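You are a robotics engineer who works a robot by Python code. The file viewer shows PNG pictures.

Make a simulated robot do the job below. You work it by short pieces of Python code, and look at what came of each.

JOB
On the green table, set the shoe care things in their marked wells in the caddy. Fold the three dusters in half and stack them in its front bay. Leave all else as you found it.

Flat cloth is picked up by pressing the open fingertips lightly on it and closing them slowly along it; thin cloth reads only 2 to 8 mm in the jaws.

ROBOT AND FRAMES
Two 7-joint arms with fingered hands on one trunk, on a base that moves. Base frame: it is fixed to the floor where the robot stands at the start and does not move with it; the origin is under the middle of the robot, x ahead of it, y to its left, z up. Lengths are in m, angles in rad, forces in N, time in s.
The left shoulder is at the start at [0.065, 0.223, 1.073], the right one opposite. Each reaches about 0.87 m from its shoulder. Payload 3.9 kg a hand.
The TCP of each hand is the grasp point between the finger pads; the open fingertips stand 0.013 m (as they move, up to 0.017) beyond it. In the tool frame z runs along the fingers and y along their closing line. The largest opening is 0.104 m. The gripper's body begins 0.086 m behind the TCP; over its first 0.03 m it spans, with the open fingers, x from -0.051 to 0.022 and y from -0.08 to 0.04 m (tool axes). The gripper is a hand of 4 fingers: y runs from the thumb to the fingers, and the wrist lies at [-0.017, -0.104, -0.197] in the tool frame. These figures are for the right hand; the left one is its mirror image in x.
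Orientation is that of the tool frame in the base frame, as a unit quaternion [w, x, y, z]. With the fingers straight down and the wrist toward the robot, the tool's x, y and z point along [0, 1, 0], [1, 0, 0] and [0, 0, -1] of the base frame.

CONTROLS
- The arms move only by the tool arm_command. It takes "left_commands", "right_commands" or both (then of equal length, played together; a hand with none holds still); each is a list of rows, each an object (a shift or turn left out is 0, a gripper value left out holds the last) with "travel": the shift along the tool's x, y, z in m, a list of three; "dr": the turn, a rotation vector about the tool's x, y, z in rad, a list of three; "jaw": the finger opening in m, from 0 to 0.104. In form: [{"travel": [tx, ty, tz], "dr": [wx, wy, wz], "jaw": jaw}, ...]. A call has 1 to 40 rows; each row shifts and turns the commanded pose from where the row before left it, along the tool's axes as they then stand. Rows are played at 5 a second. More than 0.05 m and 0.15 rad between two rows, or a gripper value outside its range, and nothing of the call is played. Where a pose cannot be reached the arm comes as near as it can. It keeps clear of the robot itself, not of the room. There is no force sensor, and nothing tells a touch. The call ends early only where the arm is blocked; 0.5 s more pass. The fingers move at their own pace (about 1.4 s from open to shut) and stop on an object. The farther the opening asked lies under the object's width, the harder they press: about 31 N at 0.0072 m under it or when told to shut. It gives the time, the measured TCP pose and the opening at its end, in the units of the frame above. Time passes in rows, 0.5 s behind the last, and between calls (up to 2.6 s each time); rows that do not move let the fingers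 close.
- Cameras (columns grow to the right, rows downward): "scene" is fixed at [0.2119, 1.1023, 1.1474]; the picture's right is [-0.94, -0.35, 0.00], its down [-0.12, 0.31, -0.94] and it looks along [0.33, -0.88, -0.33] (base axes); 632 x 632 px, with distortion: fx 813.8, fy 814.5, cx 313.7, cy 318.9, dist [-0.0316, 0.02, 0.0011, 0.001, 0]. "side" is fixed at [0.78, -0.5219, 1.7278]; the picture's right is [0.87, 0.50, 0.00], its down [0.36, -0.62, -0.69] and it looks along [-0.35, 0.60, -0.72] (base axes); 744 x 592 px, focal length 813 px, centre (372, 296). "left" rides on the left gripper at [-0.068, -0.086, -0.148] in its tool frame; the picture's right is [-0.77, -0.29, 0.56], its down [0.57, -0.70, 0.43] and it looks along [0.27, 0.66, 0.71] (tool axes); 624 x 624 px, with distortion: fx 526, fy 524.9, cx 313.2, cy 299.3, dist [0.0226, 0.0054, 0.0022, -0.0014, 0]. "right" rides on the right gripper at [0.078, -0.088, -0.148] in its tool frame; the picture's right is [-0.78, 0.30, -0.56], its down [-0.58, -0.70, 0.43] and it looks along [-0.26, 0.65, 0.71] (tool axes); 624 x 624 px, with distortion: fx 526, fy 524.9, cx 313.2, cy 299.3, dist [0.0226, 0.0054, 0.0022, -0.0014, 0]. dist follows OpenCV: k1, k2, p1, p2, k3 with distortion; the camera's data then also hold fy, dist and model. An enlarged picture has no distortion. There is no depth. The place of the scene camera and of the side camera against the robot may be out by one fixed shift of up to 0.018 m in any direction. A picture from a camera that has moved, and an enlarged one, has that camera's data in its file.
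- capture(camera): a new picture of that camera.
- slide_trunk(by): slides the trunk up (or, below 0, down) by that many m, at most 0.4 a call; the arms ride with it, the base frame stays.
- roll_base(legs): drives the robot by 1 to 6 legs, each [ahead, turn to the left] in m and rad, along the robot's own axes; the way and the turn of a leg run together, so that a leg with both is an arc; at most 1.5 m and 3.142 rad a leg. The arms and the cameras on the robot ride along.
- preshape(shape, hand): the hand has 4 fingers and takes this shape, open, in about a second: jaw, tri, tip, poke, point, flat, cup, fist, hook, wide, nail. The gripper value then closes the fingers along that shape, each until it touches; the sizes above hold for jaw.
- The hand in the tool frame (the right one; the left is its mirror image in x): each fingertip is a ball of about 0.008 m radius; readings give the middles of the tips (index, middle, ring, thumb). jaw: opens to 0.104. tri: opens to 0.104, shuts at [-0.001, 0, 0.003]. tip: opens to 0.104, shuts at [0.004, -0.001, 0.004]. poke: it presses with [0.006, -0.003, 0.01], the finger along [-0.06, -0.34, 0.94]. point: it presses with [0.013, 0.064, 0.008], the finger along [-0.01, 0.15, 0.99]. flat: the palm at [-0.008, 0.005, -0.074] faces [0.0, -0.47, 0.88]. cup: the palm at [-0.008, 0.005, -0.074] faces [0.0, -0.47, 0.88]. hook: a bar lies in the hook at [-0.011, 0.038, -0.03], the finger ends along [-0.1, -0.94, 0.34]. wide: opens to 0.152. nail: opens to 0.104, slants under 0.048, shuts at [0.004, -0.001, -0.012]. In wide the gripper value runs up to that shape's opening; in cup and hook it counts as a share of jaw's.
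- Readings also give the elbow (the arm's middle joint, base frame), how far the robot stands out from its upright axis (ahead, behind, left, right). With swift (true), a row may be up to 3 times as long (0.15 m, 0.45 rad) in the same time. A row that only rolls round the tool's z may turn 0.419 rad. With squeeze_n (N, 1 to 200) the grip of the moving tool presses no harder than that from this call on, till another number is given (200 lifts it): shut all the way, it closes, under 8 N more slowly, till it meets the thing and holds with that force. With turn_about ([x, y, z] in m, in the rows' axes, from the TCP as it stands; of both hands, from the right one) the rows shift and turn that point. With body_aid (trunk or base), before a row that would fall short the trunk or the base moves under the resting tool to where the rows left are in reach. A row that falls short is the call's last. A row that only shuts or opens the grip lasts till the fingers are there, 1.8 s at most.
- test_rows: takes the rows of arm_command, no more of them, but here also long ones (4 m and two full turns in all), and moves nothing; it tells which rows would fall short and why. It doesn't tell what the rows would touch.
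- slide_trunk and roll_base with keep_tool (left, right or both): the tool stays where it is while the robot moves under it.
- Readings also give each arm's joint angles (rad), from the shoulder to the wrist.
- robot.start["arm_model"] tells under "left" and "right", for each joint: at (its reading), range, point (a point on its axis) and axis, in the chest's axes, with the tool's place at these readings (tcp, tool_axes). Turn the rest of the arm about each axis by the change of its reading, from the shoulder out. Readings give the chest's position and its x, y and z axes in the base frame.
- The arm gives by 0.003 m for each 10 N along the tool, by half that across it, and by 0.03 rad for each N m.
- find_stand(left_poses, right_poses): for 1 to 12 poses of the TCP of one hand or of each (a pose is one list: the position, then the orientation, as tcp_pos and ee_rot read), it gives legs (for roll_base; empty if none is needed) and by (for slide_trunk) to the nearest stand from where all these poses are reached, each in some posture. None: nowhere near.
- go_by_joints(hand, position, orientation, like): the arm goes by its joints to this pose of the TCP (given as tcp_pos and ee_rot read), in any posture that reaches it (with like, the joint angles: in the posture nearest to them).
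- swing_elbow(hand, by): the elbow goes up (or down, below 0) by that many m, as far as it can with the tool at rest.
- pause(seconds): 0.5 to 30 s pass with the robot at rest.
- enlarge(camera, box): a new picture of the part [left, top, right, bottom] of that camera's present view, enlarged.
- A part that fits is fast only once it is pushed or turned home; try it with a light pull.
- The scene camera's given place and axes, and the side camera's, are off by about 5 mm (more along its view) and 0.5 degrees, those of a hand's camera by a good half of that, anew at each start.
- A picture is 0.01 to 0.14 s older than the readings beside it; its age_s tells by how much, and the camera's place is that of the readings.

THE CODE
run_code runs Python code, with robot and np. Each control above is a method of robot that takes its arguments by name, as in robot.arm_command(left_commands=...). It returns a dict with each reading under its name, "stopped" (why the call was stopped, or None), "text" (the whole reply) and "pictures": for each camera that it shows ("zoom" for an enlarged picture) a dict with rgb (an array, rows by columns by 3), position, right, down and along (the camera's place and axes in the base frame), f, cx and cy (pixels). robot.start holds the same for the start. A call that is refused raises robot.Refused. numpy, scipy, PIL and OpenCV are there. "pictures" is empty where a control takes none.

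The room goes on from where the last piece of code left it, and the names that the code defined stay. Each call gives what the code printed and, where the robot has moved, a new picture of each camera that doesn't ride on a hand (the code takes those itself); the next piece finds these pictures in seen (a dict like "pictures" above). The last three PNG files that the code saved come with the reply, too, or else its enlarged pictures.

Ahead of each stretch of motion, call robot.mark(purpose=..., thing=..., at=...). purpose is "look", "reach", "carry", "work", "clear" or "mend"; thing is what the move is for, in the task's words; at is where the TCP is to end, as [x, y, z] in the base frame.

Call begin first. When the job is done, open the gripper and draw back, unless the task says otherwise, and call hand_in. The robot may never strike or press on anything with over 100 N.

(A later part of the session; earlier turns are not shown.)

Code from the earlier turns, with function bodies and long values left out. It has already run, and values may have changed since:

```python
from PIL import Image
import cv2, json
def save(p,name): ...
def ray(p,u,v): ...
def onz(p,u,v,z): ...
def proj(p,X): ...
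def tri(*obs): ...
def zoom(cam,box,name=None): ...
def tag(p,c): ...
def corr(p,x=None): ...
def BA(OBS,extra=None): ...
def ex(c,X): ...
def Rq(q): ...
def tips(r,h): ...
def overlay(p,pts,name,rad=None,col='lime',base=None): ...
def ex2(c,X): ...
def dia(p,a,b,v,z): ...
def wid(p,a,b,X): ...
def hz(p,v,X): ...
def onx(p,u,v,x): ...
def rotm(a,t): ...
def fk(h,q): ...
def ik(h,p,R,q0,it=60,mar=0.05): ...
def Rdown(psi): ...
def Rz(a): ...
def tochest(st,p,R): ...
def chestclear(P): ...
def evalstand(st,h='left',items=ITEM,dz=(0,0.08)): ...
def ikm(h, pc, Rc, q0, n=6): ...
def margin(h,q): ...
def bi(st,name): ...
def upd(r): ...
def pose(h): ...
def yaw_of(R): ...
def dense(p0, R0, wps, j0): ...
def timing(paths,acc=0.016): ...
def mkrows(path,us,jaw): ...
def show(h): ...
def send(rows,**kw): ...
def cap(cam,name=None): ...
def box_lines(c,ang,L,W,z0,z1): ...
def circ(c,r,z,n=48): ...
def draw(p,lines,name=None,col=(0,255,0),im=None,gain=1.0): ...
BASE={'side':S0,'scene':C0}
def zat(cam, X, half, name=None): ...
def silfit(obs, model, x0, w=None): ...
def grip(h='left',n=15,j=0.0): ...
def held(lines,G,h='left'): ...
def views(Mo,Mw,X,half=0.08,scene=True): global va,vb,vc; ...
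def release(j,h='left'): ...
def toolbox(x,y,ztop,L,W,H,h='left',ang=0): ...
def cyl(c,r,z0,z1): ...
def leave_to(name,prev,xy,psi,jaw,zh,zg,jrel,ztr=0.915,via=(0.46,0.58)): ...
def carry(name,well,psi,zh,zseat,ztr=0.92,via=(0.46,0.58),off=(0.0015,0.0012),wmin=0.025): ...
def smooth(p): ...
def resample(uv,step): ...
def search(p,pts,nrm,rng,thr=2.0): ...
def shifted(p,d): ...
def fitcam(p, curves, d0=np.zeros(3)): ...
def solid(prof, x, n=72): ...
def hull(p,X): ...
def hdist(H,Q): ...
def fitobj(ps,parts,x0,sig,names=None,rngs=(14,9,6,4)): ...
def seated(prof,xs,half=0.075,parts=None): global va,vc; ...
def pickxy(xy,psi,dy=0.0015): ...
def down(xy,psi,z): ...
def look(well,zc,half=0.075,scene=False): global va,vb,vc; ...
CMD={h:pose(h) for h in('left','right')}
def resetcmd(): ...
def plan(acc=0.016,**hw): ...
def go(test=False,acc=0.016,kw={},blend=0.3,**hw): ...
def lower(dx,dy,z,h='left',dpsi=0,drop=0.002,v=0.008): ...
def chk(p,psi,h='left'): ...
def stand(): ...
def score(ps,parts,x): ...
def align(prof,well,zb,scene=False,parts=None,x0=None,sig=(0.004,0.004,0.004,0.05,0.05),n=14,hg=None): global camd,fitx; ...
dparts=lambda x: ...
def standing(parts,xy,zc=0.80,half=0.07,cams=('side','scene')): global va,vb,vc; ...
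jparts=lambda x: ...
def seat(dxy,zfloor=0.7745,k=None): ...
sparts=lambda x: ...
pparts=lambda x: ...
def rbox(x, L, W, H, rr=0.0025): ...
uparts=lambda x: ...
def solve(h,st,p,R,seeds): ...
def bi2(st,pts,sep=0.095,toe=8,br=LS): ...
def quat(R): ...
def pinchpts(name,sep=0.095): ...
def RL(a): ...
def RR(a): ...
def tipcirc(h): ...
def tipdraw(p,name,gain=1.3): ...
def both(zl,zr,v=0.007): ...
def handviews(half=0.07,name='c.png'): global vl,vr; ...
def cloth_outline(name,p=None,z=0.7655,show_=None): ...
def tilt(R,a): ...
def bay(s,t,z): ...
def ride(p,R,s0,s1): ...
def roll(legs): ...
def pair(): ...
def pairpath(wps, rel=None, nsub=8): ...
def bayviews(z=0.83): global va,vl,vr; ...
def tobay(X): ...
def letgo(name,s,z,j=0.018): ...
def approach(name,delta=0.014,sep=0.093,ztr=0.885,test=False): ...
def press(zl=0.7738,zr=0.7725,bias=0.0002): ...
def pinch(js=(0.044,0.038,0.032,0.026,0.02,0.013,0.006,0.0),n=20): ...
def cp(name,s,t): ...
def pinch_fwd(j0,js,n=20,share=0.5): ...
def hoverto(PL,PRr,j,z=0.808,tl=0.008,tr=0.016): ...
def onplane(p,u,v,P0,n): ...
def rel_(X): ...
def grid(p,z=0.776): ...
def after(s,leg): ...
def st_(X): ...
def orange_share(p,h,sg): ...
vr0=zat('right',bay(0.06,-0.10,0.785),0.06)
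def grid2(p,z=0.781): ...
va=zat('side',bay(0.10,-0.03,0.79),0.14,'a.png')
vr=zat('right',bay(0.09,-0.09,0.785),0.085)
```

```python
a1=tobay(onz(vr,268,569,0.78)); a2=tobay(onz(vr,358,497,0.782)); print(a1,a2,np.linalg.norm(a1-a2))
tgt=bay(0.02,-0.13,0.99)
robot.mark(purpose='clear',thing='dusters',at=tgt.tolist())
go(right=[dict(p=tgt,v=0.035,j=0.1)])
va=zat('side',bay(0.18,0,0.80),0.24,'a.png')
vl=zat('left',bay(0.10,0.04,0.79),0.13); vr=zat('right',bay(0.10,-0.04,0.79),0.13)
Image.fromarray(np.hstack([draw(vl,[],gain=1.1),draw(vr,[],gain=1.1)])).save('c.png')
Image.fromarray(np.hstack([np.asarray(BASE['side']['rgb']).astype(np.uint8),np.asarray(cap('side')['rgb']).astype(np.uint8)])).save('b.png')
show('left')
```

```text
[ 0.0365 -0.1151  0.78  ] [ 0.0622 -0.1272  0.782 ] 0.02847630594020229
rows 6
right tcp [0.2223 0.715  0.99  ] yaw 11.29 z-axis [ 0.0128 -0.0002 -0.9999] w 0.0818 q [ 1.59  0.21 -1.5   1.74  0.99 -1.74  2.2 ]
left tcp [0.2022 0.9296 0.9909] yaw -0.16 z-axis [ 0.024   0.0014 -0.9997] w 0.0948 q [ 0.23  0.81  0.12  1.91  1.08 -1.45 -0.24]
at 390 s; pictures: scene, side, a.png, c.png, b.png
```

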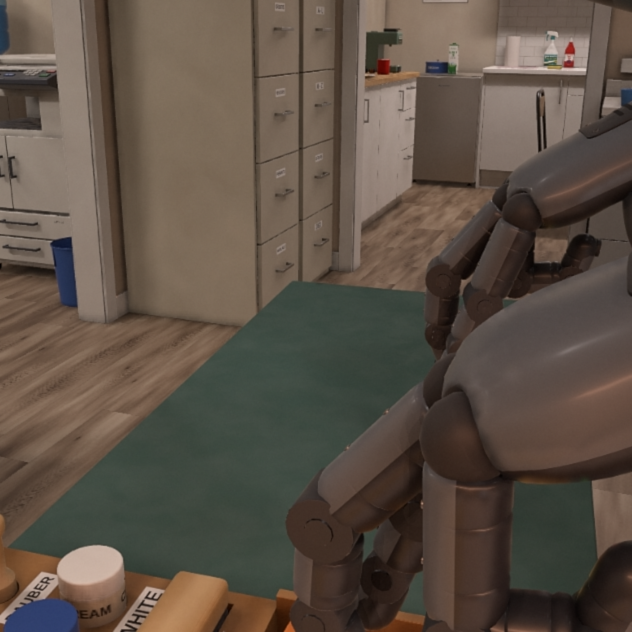

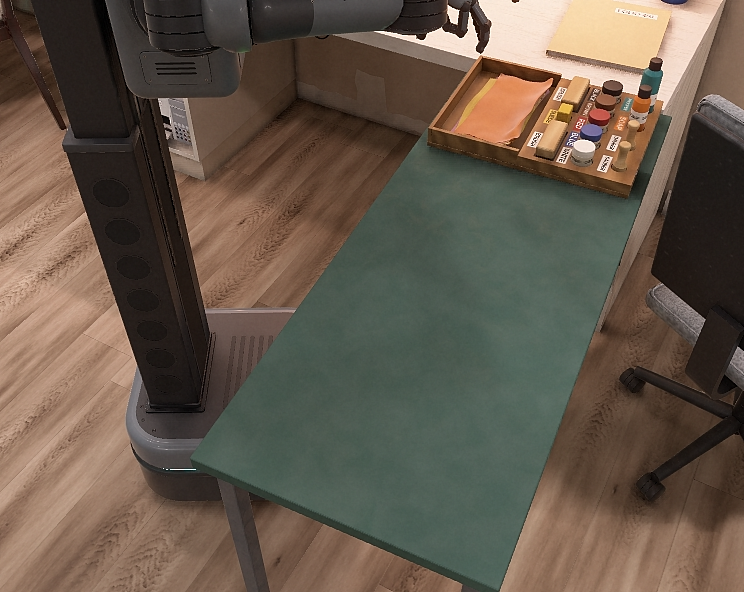

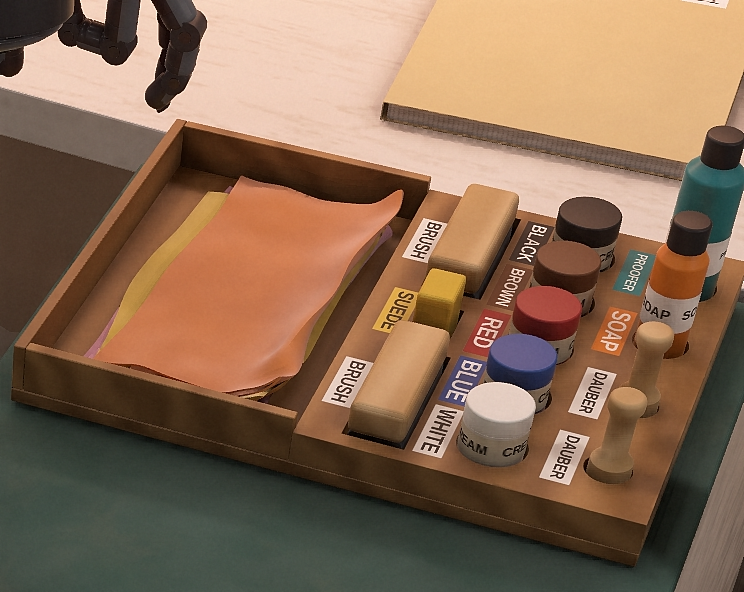

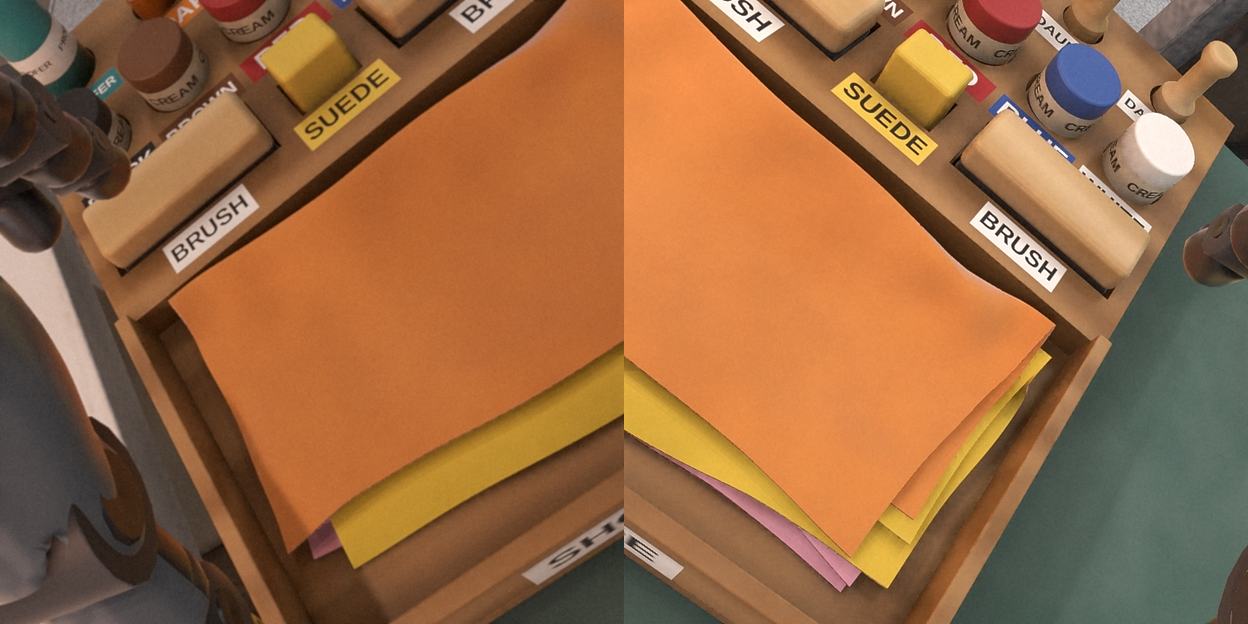

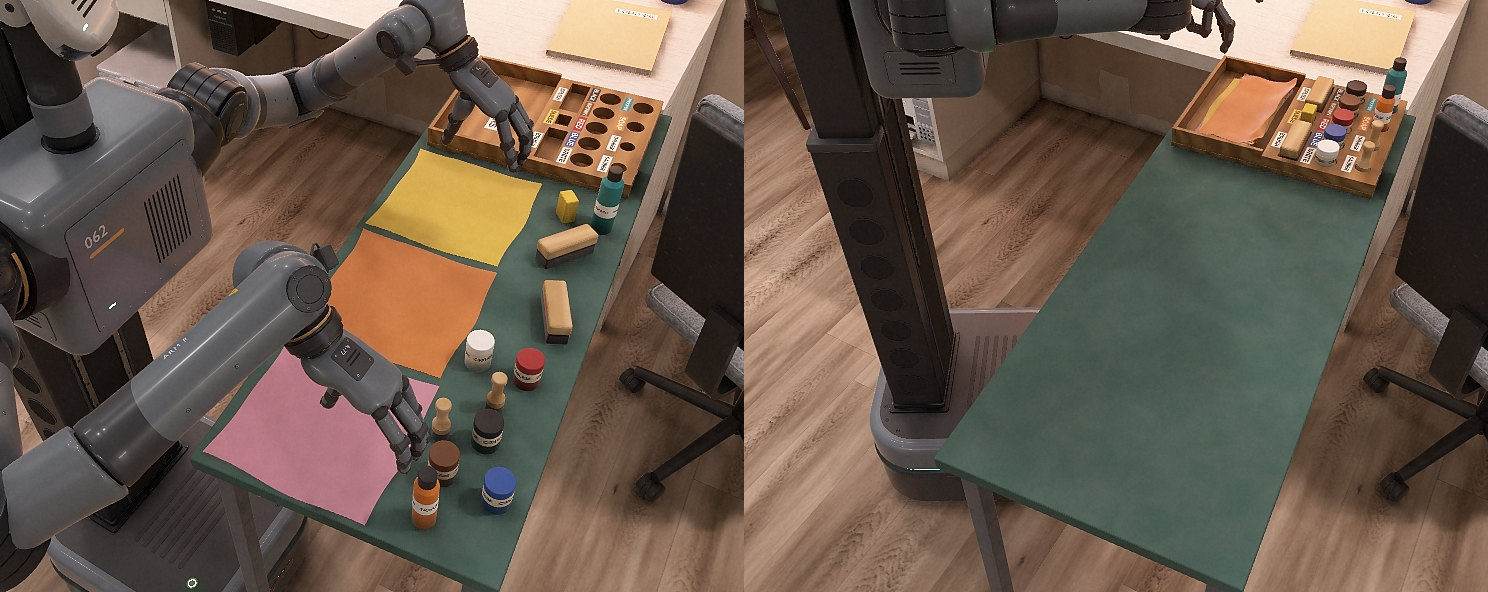

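```python
for nm,o in (('left tip',((va,403,190),(vl,169,301))),('right tip',((va,297,374),(vr,431,326)))):
    X,e=tri(*o); print(nm,tobay(X),e)
print('bay is s 0..0.175, t +-0.1475')
```

```text
left tip [0.1709 0.1181 0.8149] [0.0022, 0.0022]
right tip [ 0.1672 -0.1233  0.8167] [0.0073, 0.0073]
bay is s 0..0.175, t +-0.1475
at 390 s; pictures: none, as the robot has not moved
```

Request:
hand_in()

```text
Handed in.
```

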